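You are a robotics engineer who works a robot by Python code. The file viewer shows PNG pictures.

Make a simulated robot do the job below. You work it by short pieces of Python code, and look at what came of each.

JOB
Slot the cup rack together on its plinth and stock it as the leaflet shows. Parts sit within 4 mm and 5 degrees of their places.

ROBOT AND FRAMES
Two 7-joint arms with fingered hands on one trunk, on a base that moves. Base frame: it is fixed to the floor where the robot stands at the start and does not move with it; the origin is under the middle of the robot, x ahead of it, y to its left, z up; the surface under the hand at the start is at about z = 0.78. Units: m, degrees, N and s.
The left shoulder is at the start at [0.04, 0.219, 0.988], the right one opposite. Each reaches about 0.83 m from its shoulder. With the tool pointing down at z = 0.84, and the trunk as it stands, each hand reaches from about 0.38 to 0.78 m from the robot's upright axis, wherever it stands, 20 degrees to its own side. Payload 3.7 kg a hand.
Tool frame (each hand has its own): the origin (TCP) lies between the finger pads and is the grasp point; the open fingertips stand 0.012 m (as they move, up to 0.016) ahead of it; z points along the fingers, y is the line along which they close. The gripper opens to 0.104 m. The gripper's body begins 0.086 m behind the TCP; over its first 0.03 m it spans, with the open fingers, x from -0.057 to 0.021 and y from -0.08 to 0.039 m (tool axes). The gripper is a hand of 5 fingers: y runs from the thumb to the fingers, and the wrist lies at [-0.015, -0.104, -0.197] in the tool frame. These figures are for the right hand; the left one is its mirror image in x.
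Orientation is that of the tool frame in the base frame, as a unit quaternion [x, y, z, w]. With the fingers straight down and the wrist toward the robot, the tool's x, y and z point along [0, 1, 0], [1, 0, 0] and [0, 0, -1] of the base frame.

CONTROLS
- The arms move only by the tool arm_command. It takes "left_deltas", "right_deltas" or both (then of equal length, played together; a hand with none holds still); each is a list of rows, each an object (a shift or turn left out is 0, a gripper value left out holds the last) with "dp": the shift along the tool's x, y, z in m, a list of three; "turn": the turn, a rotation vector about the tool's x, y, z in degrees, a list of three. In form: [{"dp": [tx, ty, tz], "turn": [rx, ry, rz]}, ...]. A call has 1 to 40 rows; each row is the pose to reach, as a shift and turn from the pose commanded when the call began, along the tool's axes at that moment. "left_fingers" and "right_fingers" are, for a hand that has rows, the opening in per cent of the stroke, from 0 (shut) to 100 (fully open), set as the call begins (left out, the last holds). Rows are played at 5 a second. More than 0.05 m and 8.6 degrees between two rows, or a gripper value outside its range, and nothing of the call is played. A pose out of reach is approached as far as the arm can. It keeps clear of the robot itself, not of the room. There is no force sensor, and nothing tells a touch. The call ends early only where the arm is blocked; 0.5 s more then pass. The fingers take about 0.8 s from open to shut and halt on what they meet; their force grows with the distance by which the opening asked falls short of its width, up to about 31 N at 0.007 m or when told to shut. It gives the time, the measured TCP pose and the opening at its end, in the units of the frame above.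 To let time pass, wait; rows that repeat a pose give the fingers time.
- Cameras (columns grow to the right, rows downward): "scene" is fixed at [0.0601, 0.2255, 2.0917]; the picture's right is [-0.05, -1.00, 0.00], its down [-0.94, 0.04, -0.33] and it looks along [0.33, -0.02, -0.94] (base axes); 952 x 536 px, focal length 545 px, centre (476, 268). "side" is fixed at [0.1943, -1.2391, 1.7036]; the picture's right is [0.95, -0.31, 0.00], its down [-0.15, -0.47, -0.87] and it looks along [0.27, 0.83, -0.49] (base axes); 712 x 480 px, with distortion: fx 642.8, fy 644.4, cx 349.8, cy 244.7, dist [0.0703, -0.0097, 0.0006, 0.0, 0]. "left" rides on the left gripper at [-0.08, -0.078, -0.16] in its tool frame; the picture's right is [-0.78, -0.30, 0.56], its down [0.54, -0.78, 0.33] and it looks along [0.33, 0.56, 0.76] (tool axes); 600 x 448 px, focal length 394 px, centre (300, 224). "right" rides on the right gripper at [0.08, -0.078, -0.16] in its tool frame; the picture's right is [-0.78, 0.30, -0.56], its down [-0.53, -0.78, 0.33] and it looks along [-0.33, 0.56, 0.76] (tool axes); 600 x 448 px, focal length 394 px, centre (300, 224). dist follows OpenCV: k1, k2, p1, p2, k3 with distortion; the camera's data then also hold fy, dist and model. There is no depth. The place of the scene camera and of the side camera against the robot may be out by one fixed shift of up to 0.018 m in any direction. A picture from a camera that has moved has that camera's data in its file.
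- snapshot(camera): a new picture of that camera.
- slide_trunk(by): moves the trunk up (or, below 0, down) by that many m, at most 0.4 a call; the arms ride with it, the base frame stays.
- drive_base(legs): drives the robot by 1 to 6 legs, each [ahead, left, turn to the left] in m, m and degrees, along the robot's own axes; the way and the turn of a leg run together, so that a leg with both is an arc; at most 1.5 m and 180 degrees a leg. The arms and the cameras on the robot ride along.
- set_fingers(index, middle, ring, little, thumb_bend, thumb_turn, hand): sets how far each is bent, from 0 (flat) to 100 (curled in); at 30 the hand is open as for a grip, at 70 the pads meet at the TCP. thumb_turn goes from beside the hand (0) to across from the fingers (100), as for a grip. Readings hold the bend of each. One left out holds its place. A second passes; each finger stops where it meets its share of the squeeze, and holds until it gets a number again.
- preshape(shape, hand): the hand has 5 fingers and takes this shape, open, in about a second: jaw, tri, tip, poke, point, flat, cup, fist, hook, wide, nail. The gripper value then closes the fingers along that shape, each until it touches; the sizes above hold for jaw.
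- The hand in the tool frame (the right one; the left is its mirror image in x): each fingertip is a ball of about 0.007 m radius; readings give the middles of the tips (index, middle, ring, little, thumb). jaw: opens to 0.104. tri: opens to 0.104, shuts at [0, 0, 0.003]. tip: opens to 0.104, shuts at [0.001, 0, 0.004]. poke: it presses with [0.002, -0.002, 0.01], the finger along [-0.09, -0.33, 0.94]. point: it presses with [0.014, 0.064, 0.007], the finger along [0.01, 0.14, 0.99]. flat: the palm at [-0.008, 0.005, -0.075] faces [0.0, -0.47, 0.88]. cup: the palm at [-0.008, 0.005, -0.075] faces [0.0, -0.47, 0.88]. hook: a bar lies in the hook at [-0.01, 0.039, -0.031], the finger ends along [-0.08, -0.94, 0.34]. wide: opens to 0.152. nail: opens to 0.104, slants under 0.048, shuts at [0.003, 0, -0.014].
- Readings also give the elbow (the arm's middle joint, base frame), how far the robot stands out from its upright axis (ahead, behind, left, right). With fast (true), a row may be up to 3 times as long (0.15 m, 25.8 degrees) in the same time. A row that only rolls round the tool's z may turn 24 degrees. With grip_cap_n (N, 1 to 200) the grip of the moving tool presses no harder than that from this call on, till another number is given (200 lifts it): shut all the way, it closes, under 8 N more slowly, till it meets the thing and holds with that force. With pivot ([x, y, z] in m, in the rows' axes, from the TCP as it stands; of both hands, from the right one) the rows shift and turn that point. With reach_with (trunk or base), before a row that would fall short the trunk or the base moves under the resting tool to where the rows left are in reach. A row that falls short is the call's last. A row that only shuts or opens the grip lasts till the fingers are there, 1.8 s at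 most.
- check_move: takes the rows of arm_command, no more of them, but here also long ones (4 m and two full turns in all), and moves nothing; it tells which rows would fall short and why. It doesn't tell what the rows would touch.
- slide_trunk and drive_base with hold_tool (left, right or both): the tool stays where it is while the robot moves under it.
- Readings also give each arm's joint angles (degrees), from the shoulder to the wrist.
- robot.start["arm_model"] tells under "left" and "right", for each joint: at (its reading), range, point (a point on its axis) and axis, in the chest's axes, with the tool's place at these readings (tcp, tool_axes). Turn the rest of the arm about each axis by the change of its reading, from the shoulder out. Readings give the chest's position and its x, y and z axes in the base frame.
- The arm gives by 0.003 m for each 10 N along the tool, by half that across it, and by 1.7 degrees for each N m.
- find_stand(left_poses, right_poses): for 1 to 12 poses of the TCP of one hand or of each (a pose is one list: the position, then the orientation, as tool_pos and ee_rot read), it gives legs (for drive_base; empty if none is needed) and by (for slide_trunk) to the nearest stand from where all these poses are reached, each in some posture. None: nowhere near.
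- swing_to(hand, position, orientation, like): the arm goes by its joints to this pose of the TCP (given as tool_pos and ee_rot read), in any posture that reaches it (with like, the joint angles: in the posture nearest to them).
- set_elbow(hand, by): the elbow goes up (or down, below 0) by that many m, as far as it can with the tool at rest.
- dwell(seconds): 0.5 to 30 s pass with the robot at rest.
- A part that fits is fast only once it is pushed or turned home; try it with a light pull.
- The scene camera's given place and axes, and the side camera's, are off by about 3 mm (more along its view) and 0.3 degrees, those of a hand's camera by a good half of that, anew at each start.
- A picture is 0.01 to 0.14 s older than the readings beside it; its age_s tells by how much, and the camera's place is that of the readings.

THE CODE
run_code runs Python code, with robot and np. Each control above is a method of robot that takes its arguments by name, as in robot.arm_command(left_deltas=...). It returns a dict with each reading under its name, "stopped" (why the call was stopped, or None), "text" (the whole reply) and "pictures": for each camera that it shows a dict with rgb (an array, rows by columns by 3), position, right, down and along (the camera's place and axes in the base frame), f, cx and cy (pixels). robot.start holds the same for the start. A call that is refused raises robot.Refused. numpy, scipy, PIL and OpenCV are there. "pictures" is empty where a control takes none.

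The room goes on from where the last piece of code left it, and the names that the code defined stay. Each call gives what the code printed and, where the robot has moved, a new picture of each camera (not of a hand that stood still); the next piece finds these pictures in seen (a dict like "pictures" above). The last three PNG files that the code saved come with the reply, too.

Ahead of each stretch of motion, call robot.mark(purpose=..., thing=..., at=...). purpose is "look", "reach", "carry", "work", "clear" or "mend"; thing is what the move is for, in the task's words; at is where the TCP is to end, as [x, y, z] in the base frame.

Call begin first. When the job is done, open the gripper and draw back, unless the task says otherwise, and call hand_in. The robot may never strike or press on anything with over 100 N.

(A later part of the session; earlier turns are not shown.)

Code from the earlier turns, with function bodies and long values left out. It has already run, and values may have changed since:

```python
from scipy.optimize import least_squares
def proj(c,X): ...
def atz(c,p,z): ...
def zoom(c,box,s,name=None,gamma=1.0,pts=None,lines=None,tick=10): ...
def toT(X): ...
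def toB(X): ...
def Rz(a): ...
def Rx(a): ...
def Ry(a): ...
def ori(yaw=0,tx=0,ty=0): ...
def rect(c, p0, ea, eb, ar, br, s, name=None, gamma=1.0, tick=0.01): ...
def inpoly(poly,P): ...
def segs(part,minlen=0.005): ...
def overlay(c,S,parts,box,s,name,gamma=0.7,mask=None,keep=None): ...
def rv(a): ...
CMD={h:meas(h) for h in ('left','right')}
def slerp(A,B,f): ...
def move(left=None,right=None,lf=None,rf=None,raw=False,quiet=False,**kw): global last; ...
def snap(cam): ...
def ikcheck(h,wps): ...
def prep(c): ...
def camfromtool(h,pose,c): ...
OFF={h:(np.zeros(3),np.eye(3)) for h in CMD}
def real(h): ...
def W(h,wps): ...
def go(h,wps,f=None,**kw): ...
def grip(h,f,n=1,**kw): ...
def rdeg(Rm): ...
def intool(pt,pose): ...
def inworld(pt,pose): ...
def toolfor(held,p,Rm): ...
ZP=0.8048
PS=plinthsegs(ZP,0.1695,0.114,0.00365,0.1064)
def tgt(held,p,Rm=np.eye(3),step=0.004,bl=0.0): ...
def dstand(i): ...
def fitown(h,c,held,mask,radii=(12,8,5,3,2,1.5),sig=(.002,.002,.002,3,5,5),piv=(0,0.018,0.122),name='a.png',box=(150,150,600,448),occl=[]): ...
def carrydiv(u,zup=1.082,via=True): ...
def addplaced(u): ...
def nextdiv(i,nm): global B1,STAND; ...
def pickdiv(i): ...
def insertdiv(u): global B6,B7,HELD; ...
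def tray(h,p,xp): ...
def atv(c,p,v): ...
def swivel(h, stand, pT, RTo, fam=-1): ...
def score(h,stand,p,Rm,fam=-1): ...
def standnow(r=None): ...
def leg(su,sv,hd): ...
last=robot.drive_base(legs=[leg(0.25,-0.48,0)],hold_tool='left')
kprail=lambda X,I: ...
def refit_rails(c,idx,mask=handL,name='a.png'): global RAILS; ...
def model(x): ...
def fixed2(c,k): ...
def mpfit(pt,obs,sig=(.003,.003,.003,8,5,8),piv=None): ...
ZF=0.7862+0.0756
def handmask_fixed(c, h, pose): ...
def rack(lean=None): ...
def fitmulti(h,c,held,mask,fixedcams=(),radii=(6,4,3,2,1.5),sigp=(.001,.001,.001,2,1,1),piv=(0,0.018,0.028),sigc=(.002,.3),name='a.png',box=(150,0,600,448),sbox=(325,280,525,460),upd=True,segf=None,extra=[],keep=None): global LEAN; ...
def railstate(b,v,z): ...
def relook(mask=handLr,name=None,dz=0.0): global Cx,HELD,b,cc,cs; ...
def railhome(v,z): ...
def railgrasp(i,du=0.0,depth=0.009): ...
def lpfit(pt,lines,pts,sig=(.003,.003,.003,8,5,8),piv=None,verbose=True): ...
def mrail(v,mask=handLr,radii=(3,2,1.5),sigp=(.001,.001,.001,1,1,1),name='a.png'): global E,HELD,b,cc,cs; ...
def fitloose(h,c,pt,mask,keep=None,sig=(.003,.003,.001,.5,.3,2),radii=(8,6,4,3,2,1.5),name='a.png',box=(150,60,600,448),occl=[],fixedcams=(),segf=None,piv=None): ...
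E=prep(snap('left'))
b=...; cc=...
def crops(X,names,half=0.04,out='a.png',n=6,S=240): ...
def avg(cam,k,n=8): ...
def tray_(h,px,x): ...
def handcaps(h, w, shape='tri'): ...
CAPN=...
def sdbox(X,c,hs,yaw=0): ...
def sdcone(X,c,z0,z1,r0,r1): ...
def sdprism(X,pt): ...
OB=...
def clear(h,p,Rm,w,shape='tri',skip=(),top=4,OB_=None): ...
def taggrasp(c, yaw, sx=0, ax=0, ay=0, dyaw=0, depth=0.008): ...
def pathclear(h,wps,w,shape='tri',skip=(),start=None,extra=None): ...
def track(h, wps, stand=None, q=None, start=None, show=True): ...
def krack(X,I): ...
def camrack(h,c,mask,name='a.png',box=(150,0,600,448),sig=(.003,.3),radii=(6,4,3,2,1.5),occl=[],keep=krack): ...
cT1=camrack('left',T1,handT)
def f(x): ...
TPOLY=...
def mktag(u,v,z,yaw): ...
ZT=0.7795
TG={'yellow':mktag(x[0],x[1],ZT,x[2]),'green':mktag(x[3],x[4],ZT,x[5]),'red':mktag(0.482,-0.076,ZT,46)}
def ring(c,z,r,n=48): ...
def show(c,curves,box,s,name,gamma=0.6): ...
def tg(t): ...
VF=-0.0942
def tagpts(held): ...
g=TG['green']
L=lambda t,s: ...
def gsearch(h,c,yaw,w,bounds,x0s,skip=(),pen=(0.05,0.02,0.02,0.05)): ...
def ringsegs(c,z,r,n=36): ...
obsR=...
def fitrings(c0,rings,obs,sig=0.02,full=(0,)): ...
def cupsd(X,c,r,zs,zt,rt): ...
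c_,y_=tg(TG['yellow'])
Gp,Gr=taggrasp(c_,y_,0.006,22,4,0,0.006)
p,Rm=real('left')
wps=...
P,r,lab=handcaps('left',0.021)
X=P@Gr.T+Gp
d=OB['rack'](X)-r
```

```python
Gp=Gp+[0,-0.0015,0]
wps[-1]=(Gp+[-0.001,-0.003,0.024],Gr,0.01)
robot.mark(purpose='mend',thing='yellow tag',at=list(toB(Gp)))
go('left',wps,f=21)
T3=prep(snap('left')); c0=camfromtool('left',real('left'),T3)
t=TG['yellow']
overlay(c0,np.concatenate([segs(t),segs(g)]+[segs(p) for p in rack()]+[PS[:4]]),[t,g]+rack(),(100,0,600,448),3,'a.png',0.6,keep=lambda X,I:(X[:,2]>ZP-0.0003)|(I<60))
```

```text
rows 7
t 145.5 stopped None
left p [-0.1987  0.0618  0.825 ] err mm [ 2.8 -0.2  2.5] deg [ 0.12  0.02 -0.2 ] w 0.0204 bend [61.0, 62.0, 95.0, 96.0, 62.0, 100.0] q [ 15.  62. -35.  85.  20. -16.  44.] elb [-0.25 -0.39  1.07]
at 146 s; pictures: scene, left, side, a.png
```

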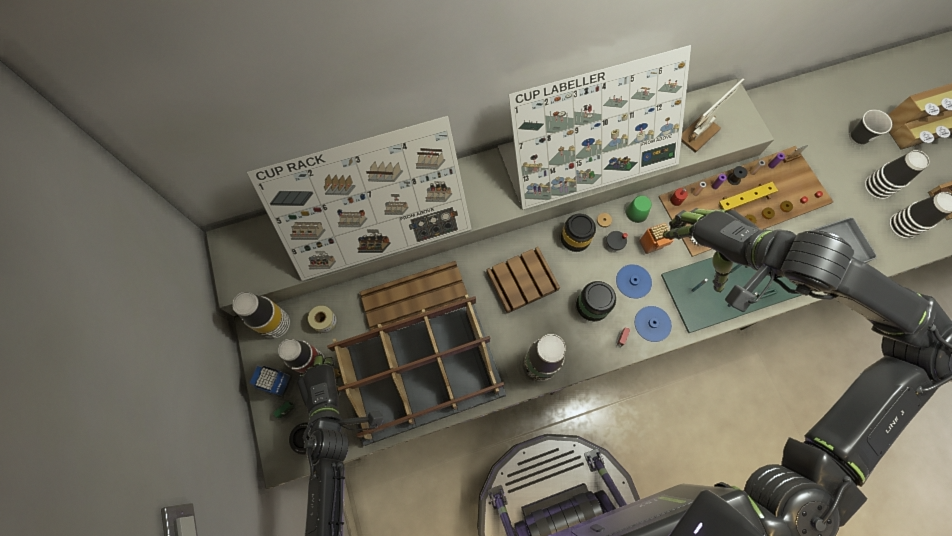

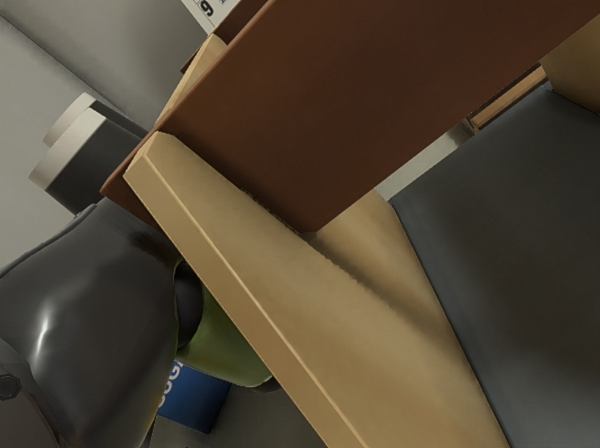

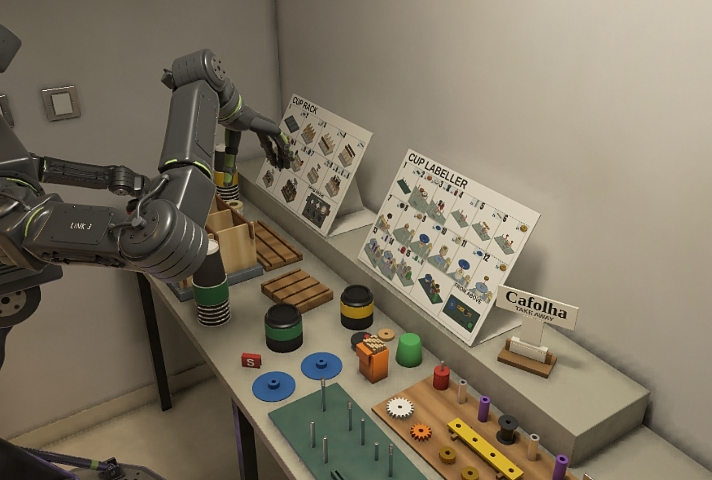

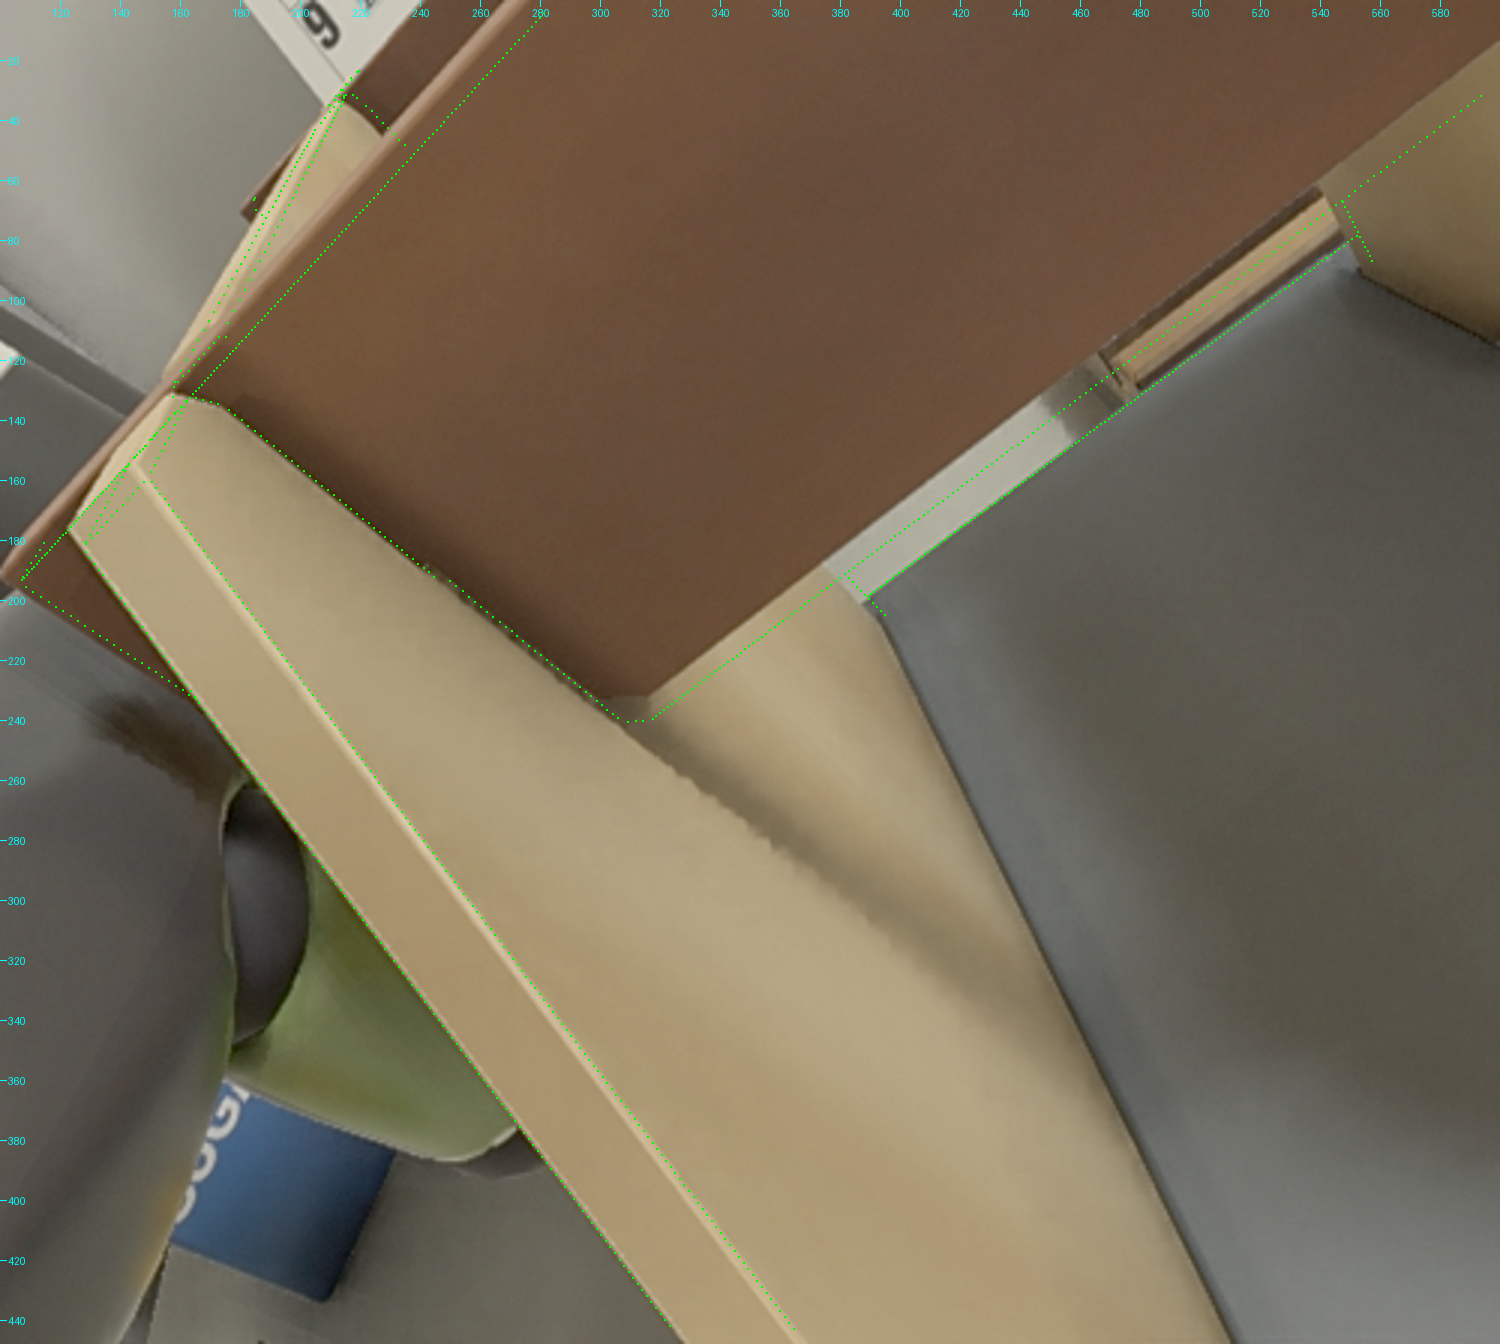

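```python
mk3=[[(0,90),(100,90),(150,135),(100,195),(160,235),(280,385),(330,448),(0,448)]]
keep_off=OFF['left']
cT3=camrack('left',T3,mk3,name=None,radii=(8,6,4,3,2,1.5),sig=(.0015,.25))
d=np.linalg.norm(OFF['left'][0]-keep_off[0]); print(d)
assert d<0.004
go('left',[(Gp,Gr,0.005)])
grip('left',0,1,grip_cap_n=5)
print(last['left_fingertips'])
```

```text
n,med [(731, 0.24)]
[-0.4 -1.7 -1.8] [ 0.56  0.12 -0.67] sd [0.1 0.  0. ]
off left [ 2.9 -2.4  2.6] [ 0.03  0.26 -0.01]
0.0010988663635699912
rows 5
t 147.0 stopped None
left p [-0.1995  0.0629  0.799 ] err mm [ 2.  -1.8  0.1] deg [0.5  0.2  0.22] w 0.0202 bend [61.0, 62.0, 95.0, 96.0, 62.0, 100.0] q [ 14.  58. -34.  81.  18. -15.  43.] elb [-0.24 -0.38  1.05]
rows 1
t 147.9 stopped None
left p [-0.1996  0.0629  0.799 ] err mm [ 1.9 -1.8  0.1] deg [0.34 0.23 0.23] w 0.0086 bend [67.0, 67.0, 96.0, 97.0, 65.0, 100.0] q [ 14.  58. -34.  81.  18. -15.  43.] elb [-0.24 -0.38  1.05]
[[-0.0088, 0.0092, 0.0041], [0.0088, 0.0098, 0.0042], [0.025, -0.0069, -0.057], [0.0377, -0.0083, -0.0629], [-0.0005, -0.0154, 0.0037]]
at 148 s; pictures: scene, left, side
```

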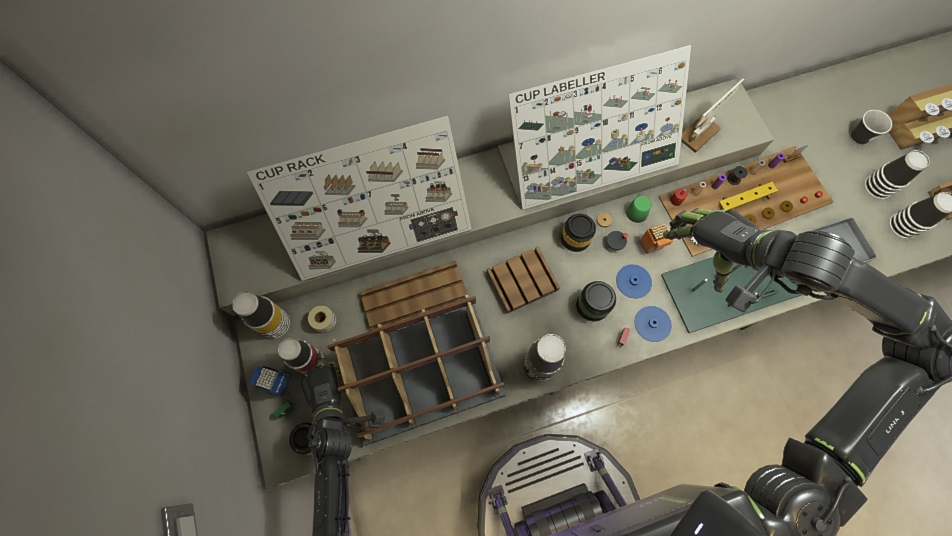

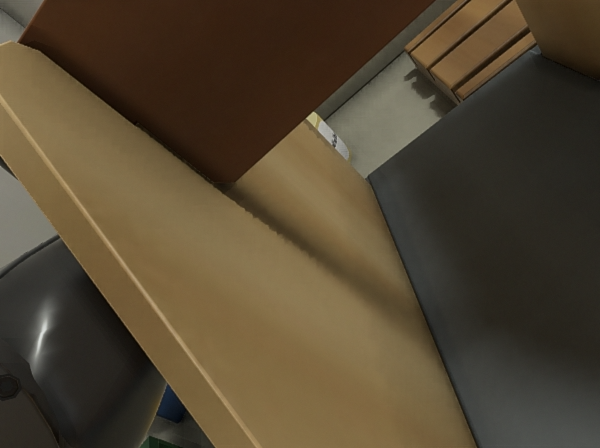

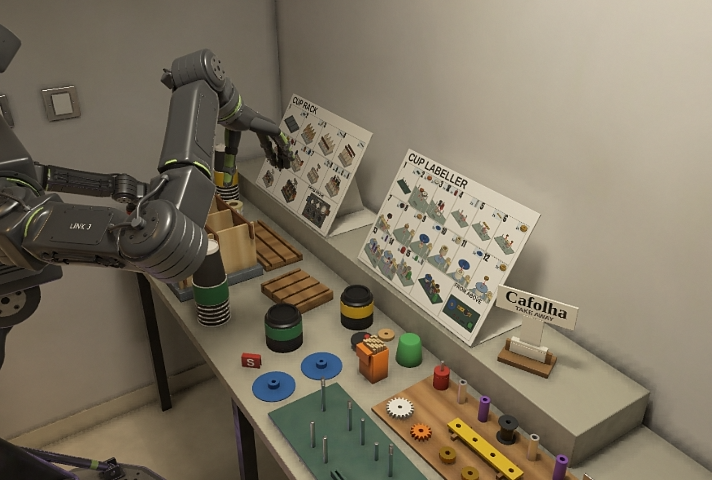

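```python
del OB['yeltag']
p,Rm=real('left'); R1=Rz(-2)@Rx(4)@Ry(6)@ori(0)
wps=[(p+[0,-0.002,0.010],Rm,0.005,0.005),((-0.212,0.04,0.82),Rm,0.012,0.01),((-0.232,0.012,0.84),R1,0.015)]
pathclear('left',wps,0.011)
robot.mark(purpose='carry',thing='yellow tag',at=list(toB((0,VF,ZF))))
go('left',wps)
T4=prep(snap('left')); zoom(T4,(250,220,410,380),7,'a.png',0.55); print(last['left_fingertips'])
```

```text
8 rows [(3.7, 'redcup', 'm1', 0), (6.7, 'rack', 'palm', 0), (8.0, 'table', 't3', 0), (18.1, 'redlid', 'wrist', 3), (51.8, 'blue', 'l1', 7), (61.7, 'greentag', 'm3', 7)]
rows 8
t 150.0 stopped None
left p [-0.2339  0.0143  0.8378] err mm [ 1.1 -0.1  0.4] deg [ 0.33 -0.26  0.17] w 0.0075 bend [67.0, 68.0, 100.0, 100.0, 66.0, 100.0] q [ 30.  74. -53.  88.  53. -31.  24.] elb [-0.27 -0.38  1.14]
[[-0.0088, 0.0092, 0.0041], [0.0088, 0.0098, 0.0042], [0.0249, -0.0056, -0.0645], [0.0369, -0.0062, -0.0694], [0.0006, -0.0134, 0.003]]
at 150 s; pictures: scene, left, side, a.png
```

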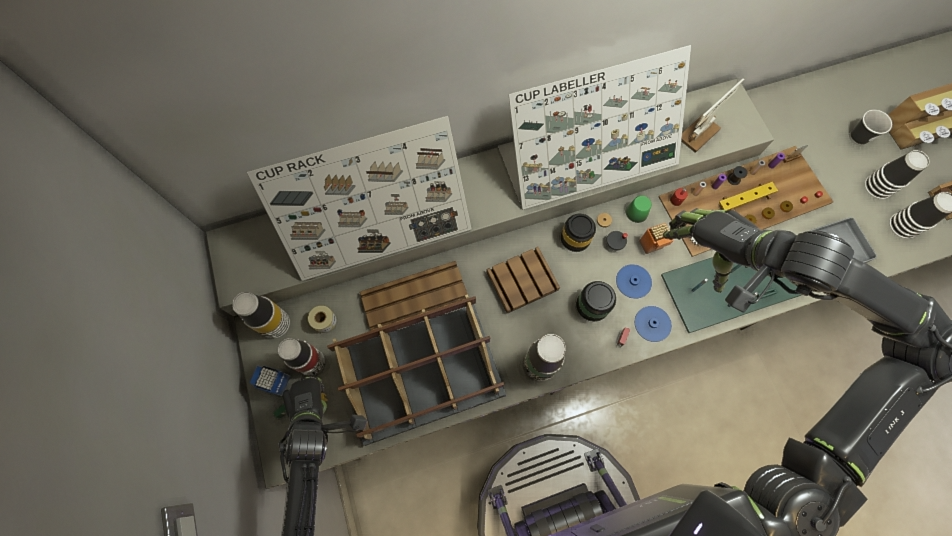

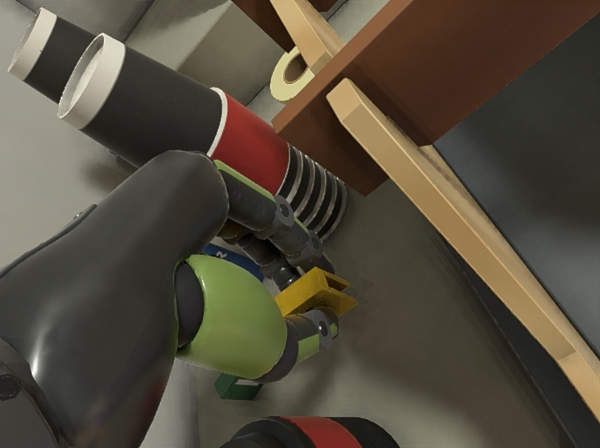

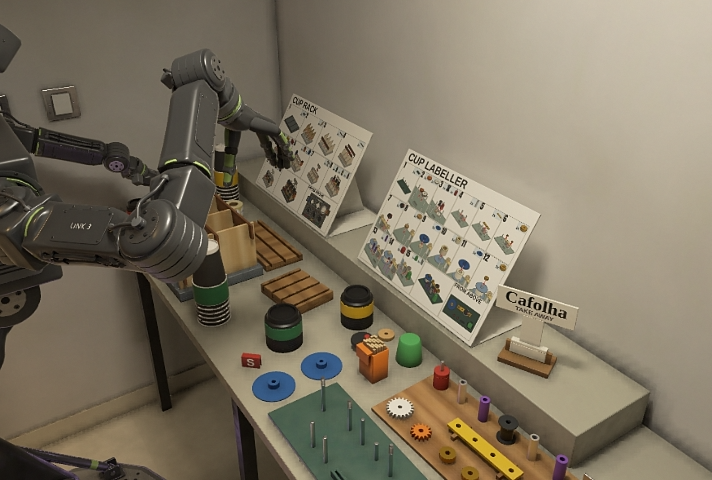

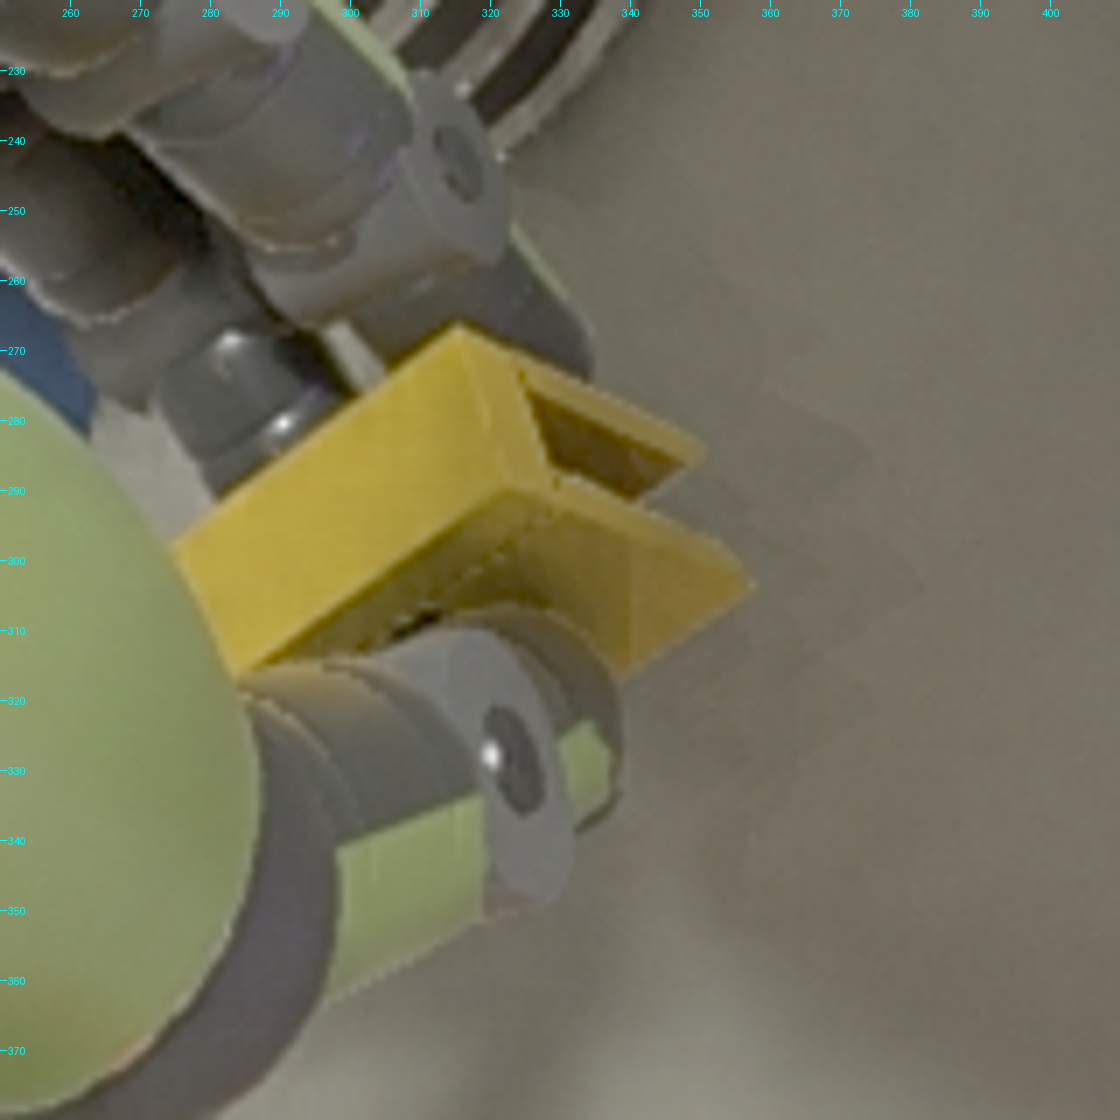

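```python
c0=camfromtool('left',real('left'),T4)
S_=lambda a,b_,c_:(a*.02,b_*.0064,c_*.028)
t0=inworld(dict(poly=TPOLY,t=0.04,R=ori(0).T,p=np.array([0.006,-0.002,0.02])),real('left'))
t=lpfit(t0,[(c0,S_(1,1,1),S_(-1,1,1),[(274.5,297.5)]),(c0,S_(1,-1,1),S_(-1,-1,1),[(284,316.5)]),(c0,S_(1,-1,0),S_(-1,-1,0),[(339.5,316.3)])],
 [(c0,S_(1,1,1),(315.5,266)),(c0,S_(1,-1,1),(322.8,289.3)),(c0,S_(1,-1,0),(358,303.5)),(c0,S_(1,1,0),(351,283.5))],sig=(.004,.0015,.004,15,10,10),piv=(0,0,.016))
HELD=intool(t,real('left')); print(HELD['p'],rdeg(ori(0)@HELD['R']),rdeg(t['R']))
overlay(c0,segs(t),[t],(250,240,380,340),8,'a.png',0.55)
t_=tgt(HELD,(0,VF,ZF+0.010),np.eye(3),0.015); print(t_[0],rdeg(t_[1]@ori(0).T))
p,Rm=real('left')
wps=[((-0.232,0.005,0.905),Rm,0.03,0.03),((-0.2,-0.088,0.94),t_[1],0.04,0.04),((-0.035,-0.1,0.925),t_[1],0.04,0.03),t_]
pathclear('left',wps,0.013,skip=('table',),extra=tagpts(HELD)); ikcheck('left',W('left',wps)); th=toolfor(HELD,(0,VF,ZF-0.023),np.eye(3)); print(clear('left',*th,0.022))
```

```text
res [-0.2 -0.   0.2  0.1  0.5 -0.1 -0.4  0.5  0.5 -0.5 -0.6] 
x [ 0.0004  0.0013 -0.0011 -7.6847 -5.9462  1.3041] sd [0.0007 0.0008 0.0014 0.5512 0.5552 0.6119]
[ 0.0039 -0.0029  0.0209] [-7.61 -6.1   0.94] [-3.55 -0.1  -0.66]
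[ 0.0061 -0.0942  0.8923] [ 7.61  6.1  -0.94]
14 rows [(11.5, 'load-rack', '', 13), (20.8, 'rack', 't3', 13), (21.5, 'redcup', 'm1', 0), (24.5, 'redlid', 't2', 0), (28.3, 'load-redlid', '', 2), (51.1, 'load-greentag', '', 0)]
left 14 every row is in reach
[(7.4, 'rack', 't3'), (65.9, 'table', 't3'), (205.0, 'redlid', 'l1'), (241.7, 'redcup', 'l1')]
at 150 s; pictures: scene, side, a.png
```

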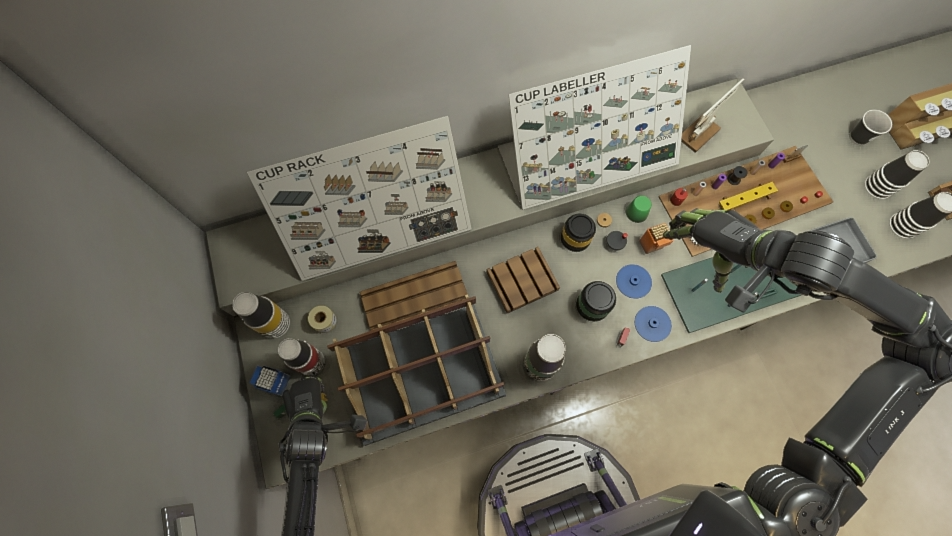

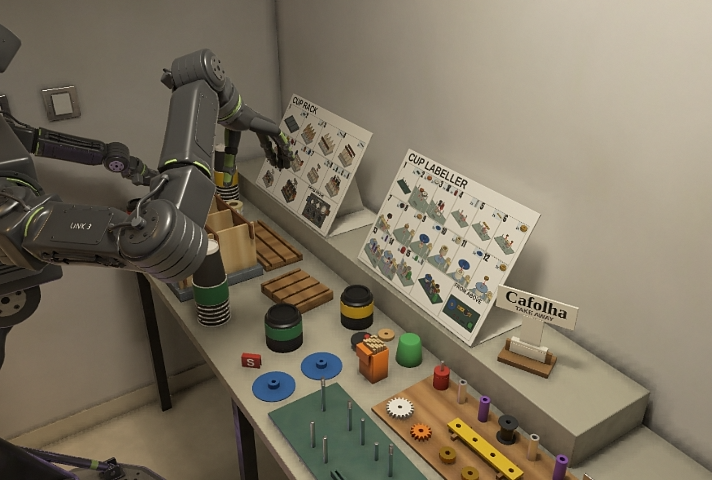

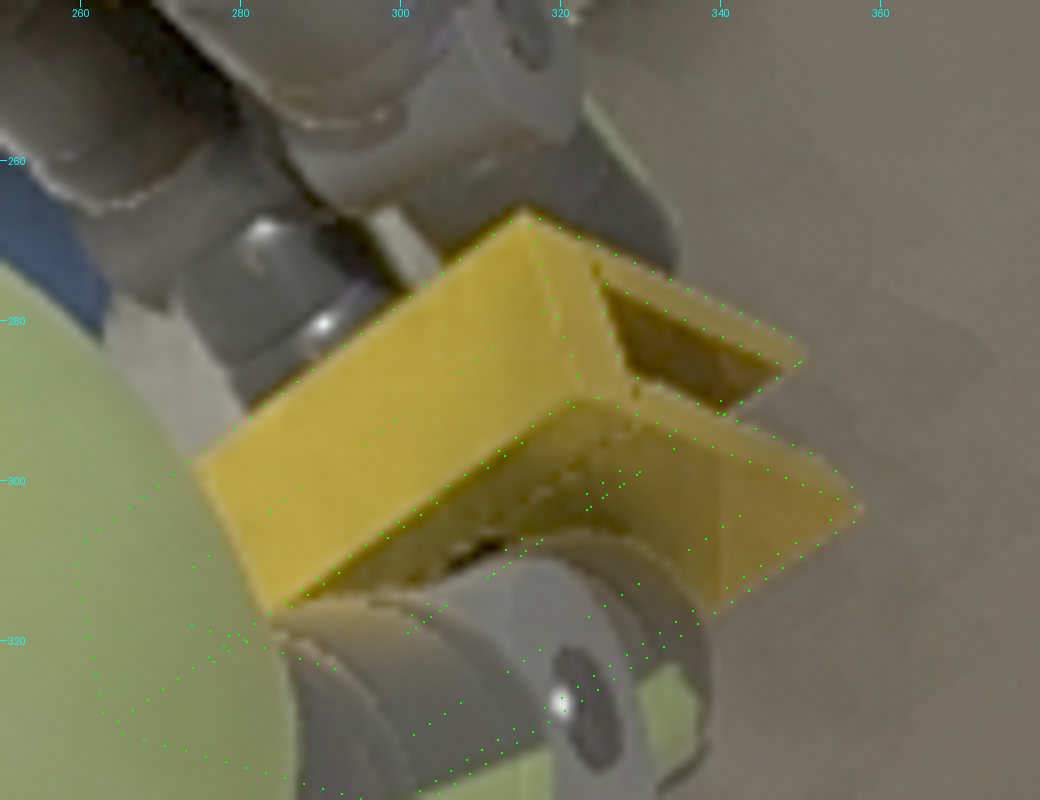

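```python
def hidden(parts,C,X,eps=0.0006):
    hid=np.zeros(len(X),bool)
    for pt in parts:
        if 'poly' not in pt: continue
        c=(C-pt['p'])@pt['R']; x=(X-pt['p'])@pt['R']; D=c-x; n=np.linalg.norm(D,axis=1)
        if pt['t']<0.01:
            for f in (-0.49,-0.4,-0.2,0,0.2,0.4,0.49):
                s=(f*pt['t']-x[:,0])/(D[:,0]+1e-12); q=x+D*s[:,None]
                ok=(s*n>eps*0.1)&(s<1)
                for e in ((1e-5,1e-5),(-1e-5,-1e-5)): ok&=inpoly(pt['poly'],q[:,1:]+e)
                hid|=ok
        else:
            P=pt['poly']; A=P; Ed=np.roll(P,-1,0)-P
            # ray against each side face, and against both end faces
            den=D[:,None,1]*Ed[None,:,1]-D[:,None,2]*Ed[None,:,0]; den=np.where(np.abs(den)<1e-14,1e-14,den); w=A[None]-x[:,None,1:]
            s=(w[...,0]*Ed[None,:,1]-w[...,1]*Ed[None,:,0])/den; t=(w[...,0]*D[:,None,2]-w[...,1]*D[:,None,1])/den
            hid|=((s*n[:,None]>2e-4)&(s<1)&(t>0)&(t<1)&(np.abs(x[:,None,0]+s*D[:,None,0])<pt['t']/2-1e-5)).any(1)
            for f in (-.5,.5):
                s=(f*pt['t']-x[:,0])/(D[:,0]+1e-12); q=x+D*s[:,None]; hid|=(s*n>2e-4)&(s<1)&inpoly(P,q[:,1:])
    return hid
handTag=[[(0,250),(150,140),(215,150),(290,190),(322,230),(336,268),(333,274),(315,262),(272,295),(284,319),(300,312),(320,304),(334,309),(341,322),(340,340),(332,355),(290,378),(265,388),(175,365),(140,448),(0,448)]]
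def mirror(m): return [[(600-x,y) for x,y in p] for p in m]
def mtag(h,u,mask=None,radii=(4,3,2,1.5),sigp=(.001,.0007,.001,2,2,2),name='a.png',extra=[]):
    global HELD,b,cc,E
    mask=mask or (handTag if h=='left' else mirror(handTag))
    E=prep(snap(h)); HELD,b,cc=fitmulti(h,E,HELD,mask,[],radii=radii,sigp=sigp,piv=(0,0,.016),name=None,extra=extra)
    print('tag from home',np.round((b['p']-[u,VF,ZF-0.023])*1000,1),rdeg(b['R']))
    if name: overlay(cc,np.concatenate([segs(b)]+[segs(p) for p in rack()]+[PS[:4]]),[b]+rack(),(220,160,500,420) if h=='left' else (100,160,380,420),5,name,0.6,mask=mask,keep=krack)
robot.mark(purpose='carry',thing='yellow tag',at=list(toB(t_[0])))
OFF['left']=(np.array([.0028,-.0015,.003]),rv((0.1,0.1,0.3)))
go('left',wps)
mtag('left',0)
```

```text
rows 14
t 153.8 stopped None
left p [ 0.0043 -0.0918  0.8901] err mm [1.  0.9 0.8] deg [-0.07  0.14  0.21] w 0.0079 bend [67.0, 67.0, 100.0, 100.0, 65.0, 100.0] q [ 32.  66. -64. 137.  11. -75.  71.] elb [-0.25 -0.35  1.1 ]
n,med [(1598, 0.26)]
slip [ 0.2 -0.1  0.5] [-1.38  1.1  -1.22] sd cam [0.2 0.1 0.1] sd rot [0.34 0.41 0.48] lean [ 0.73 -0.09 -0.02  0.03]
off left [ 3.6 -0.8  1.9] [0.1  0.15 0.33]
tag from home [ 0.6  0.2 32.4] [-1.38  1.15 -1.19]
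at 154 s; pictures: scene, left, side, a.png
```

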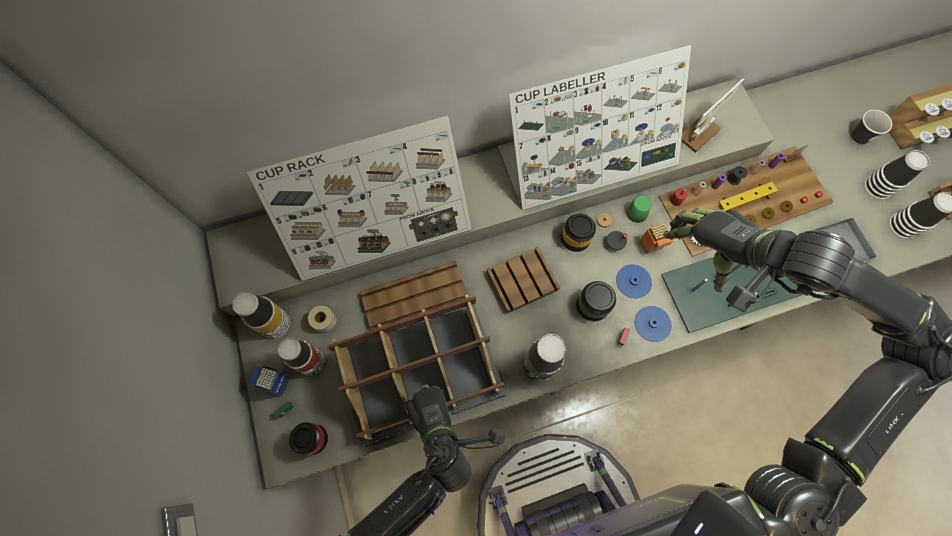

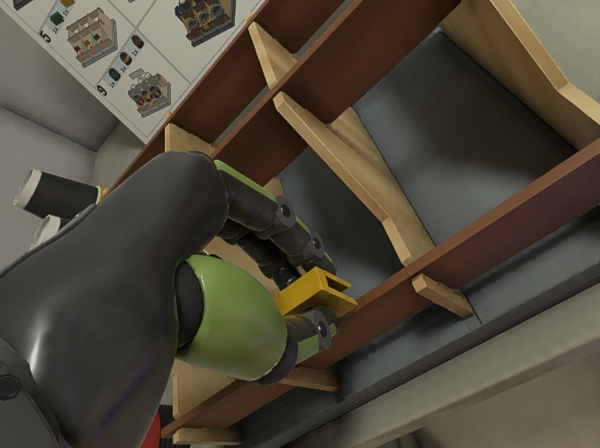

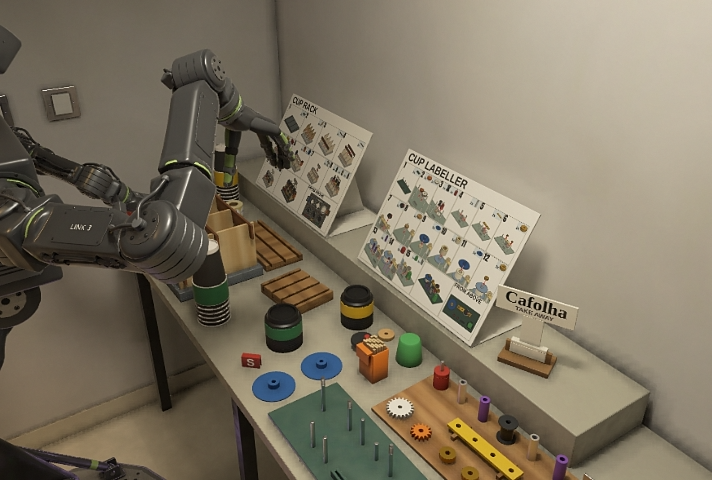

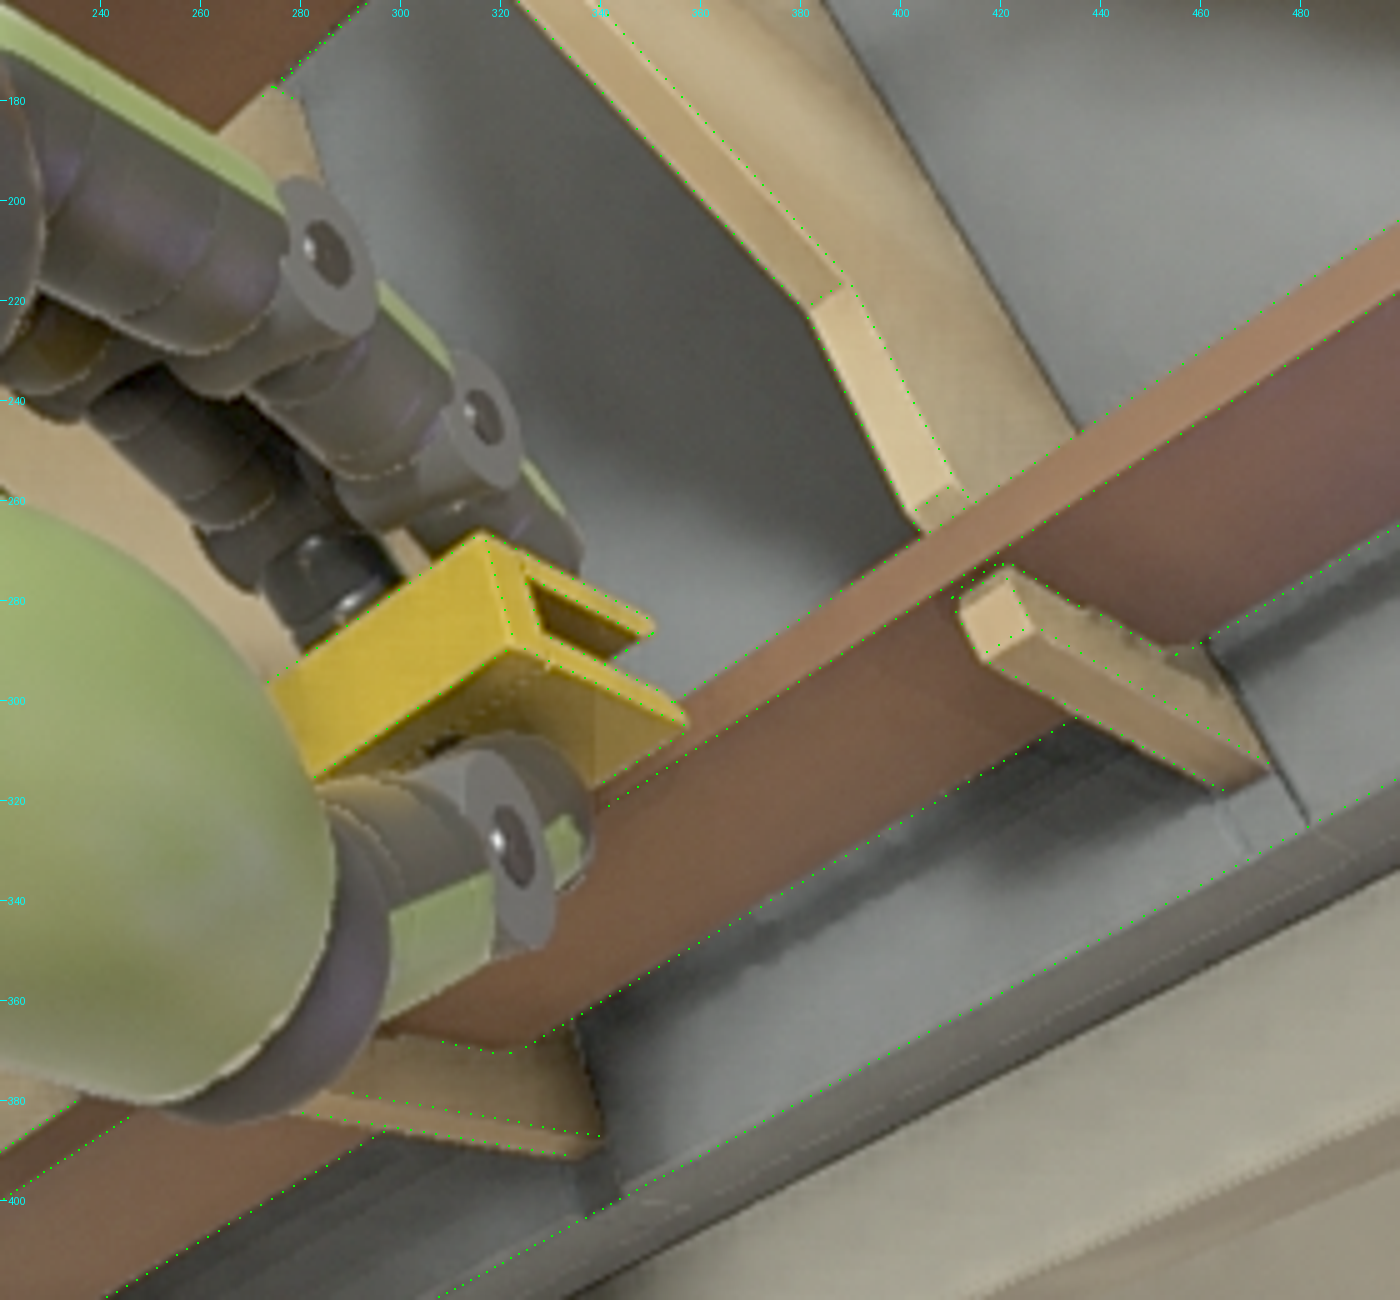

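```python
def seat_tag(h,u,extra=[]):
    go(h,[tgt(HELD,(u,VF,ZF+0.003),np.eye(3),0.004),tgt(HELD,(u,VF,ZF-0.008),np.eye(3),0.004)])
    mtag(h,u,name=None,extra=extra)
    e=(b['p']-[u,VF,ZF-0.008])*1000
    if abs(e[1])<1.6 and e[2]<2.5:
        p,Rm=CMD[h]; dz=b['p'][2]-(ZF-0.0235)
        move(**{h:[(p+[-e[0]/1000,0,-dz],Rm,0.005)]}); mtag(h,u,extra=extra)
    else: mtag(h,u,extra=extra); print('NOT IN')
seat_tag('left',0)
```

```text
rows 5
t 155.1 stopped None
left p [ 0.0045 -0.0933  0.8723] err mm [ 2.2 -0.1  0.2] deg [ 0.32 -0.14  0.39] w 0.0079 bend [67.0, 67.0, 100.0, 100.0, 65.0, 100.0] q [ 29.  65. -65. 135.   5. -73.  75.] elb [-0.25 -0.36  1.1 ]
n,med [(1511, 0.27)]
slip [ 0.  -0.2  0.2] [-0.13  0.04 -0.04] sd cam [0.1 0.1 0.1] sd rot [0.36 0.42 0.48] lean [ 0.27 -0.09 -0.04  0.  ]
off left [ 3.4 -1.1  2.4] [ 0.35 -0.09  0.3 ]
tag from home [-0.1 -0.4 15.7] [ 0.13 -0.21 -0.07]
rows 4
t 156.3 stopped None
left p [ 0.0052 -0.0935  0.8583] err mm [ 2.9 -0.3  2.4] deg [ 0.41 -0.06  0.33] w 0.0058 bend [67.0, 68.0, 100.0, 100.0, 66.0, 100.0] q [ 27.  64. -66. 133.   3. -71.  76.] elb [-0.25 -0.36  1.09]
n,med [(1410, 0.32)]
slip [-0.2 -0.3  0.1] [0.42 0.22 0.14] sd cam [0.1 0.1 0.1] sd rot [0.37 0.51 0.58] lean [0.37 0.35 0.41 0.5 ]
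off left [ 4.8 -1.3  3.9] [ 0.4  -0.07  0.2 ]
tag from home [ 1.1 -0.7  1.2] [ 0.59  0.04 -0.03]
at 156 s; pictures: scene, left, side, a.png
```

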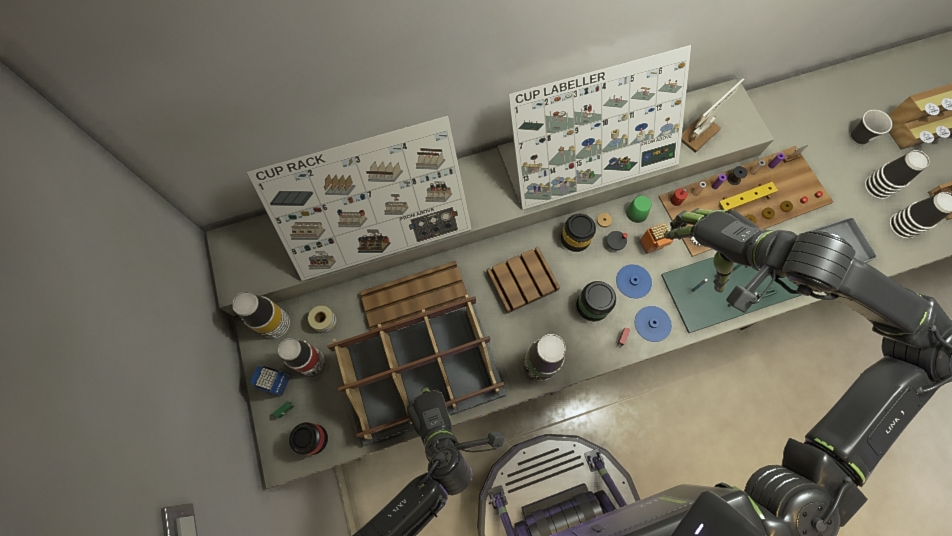

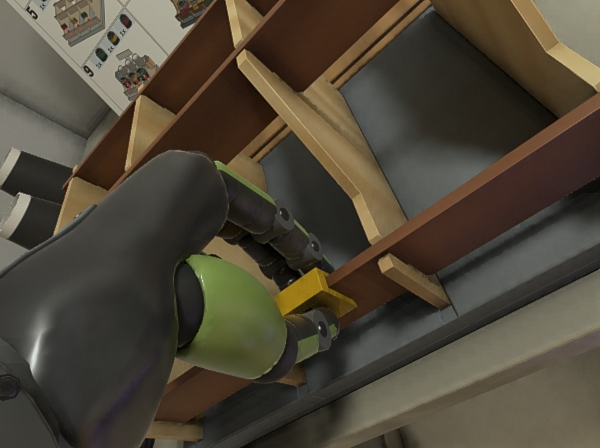

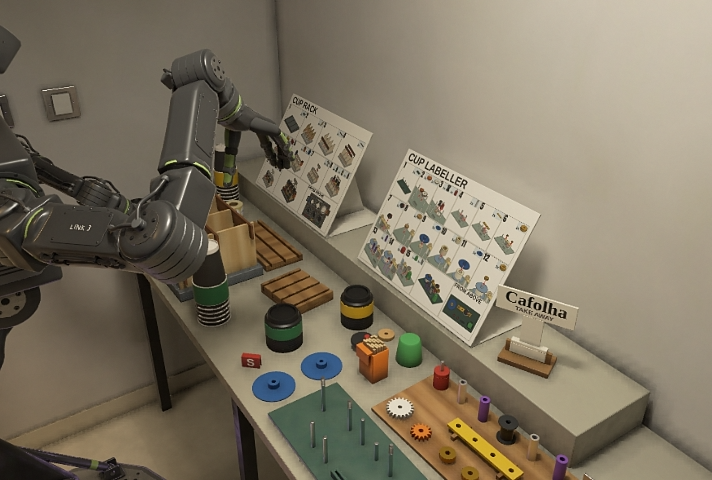

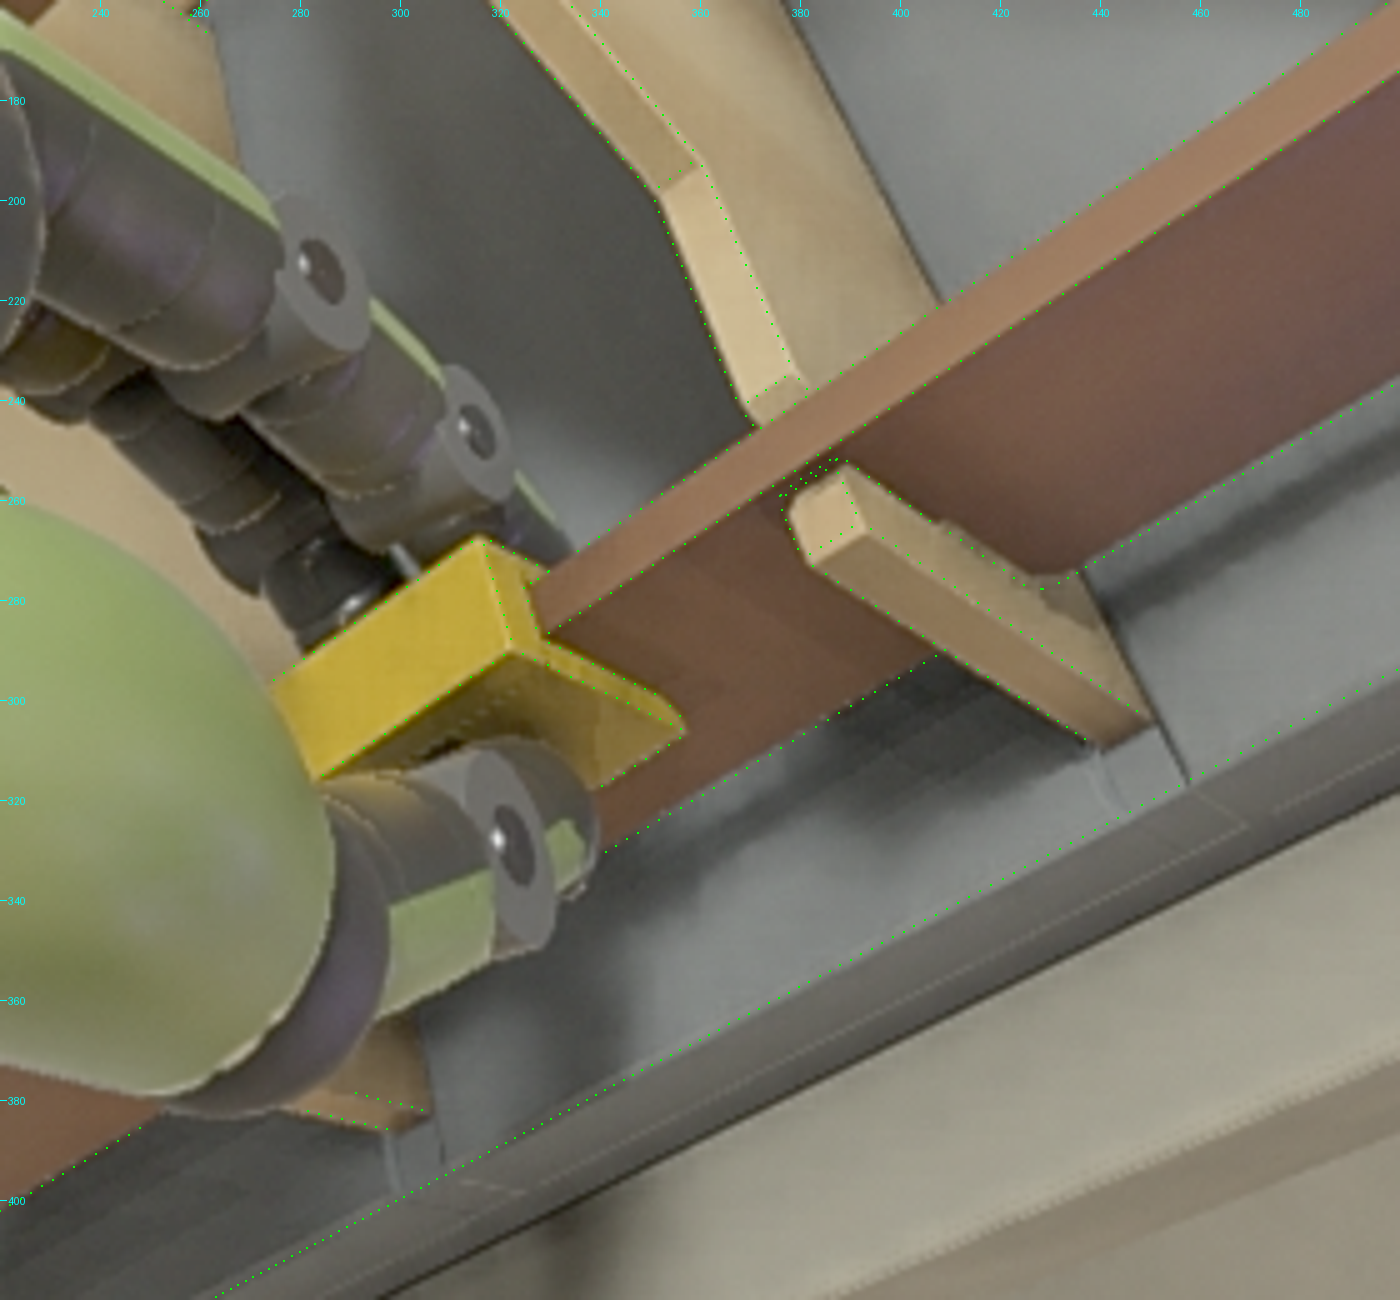

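```python
TAGP=[mktag(0.001,VF,ZF-0.023,0)]; LEAN=np.zeros(4)
A=toT(atz(cT3,(209,434),ZT)); B=toT(atz(cT1,(301,286),ZT)); print(A,B,np.linalg.norm(A-B),np.degrees(np.arctan2(*(B-A)[1::-1])))
cs=avg('scene','sc',4)
rect(cs,(0,0,0.865),(1,0,0),(0,1,0),(-0.38,-0.26),(0.03,0.15),8,'a.png',0.6,tick=0.01)
zoom(T3,(130,340,260,448),8,'b.png',0.5)
```

```text
[-0.3279  0.0591  0.7795] [-0.2995  0.092   0.7795] 0.04345632117098366 49.204918560392755
at 156 s; pictures: a.png, b.png
```

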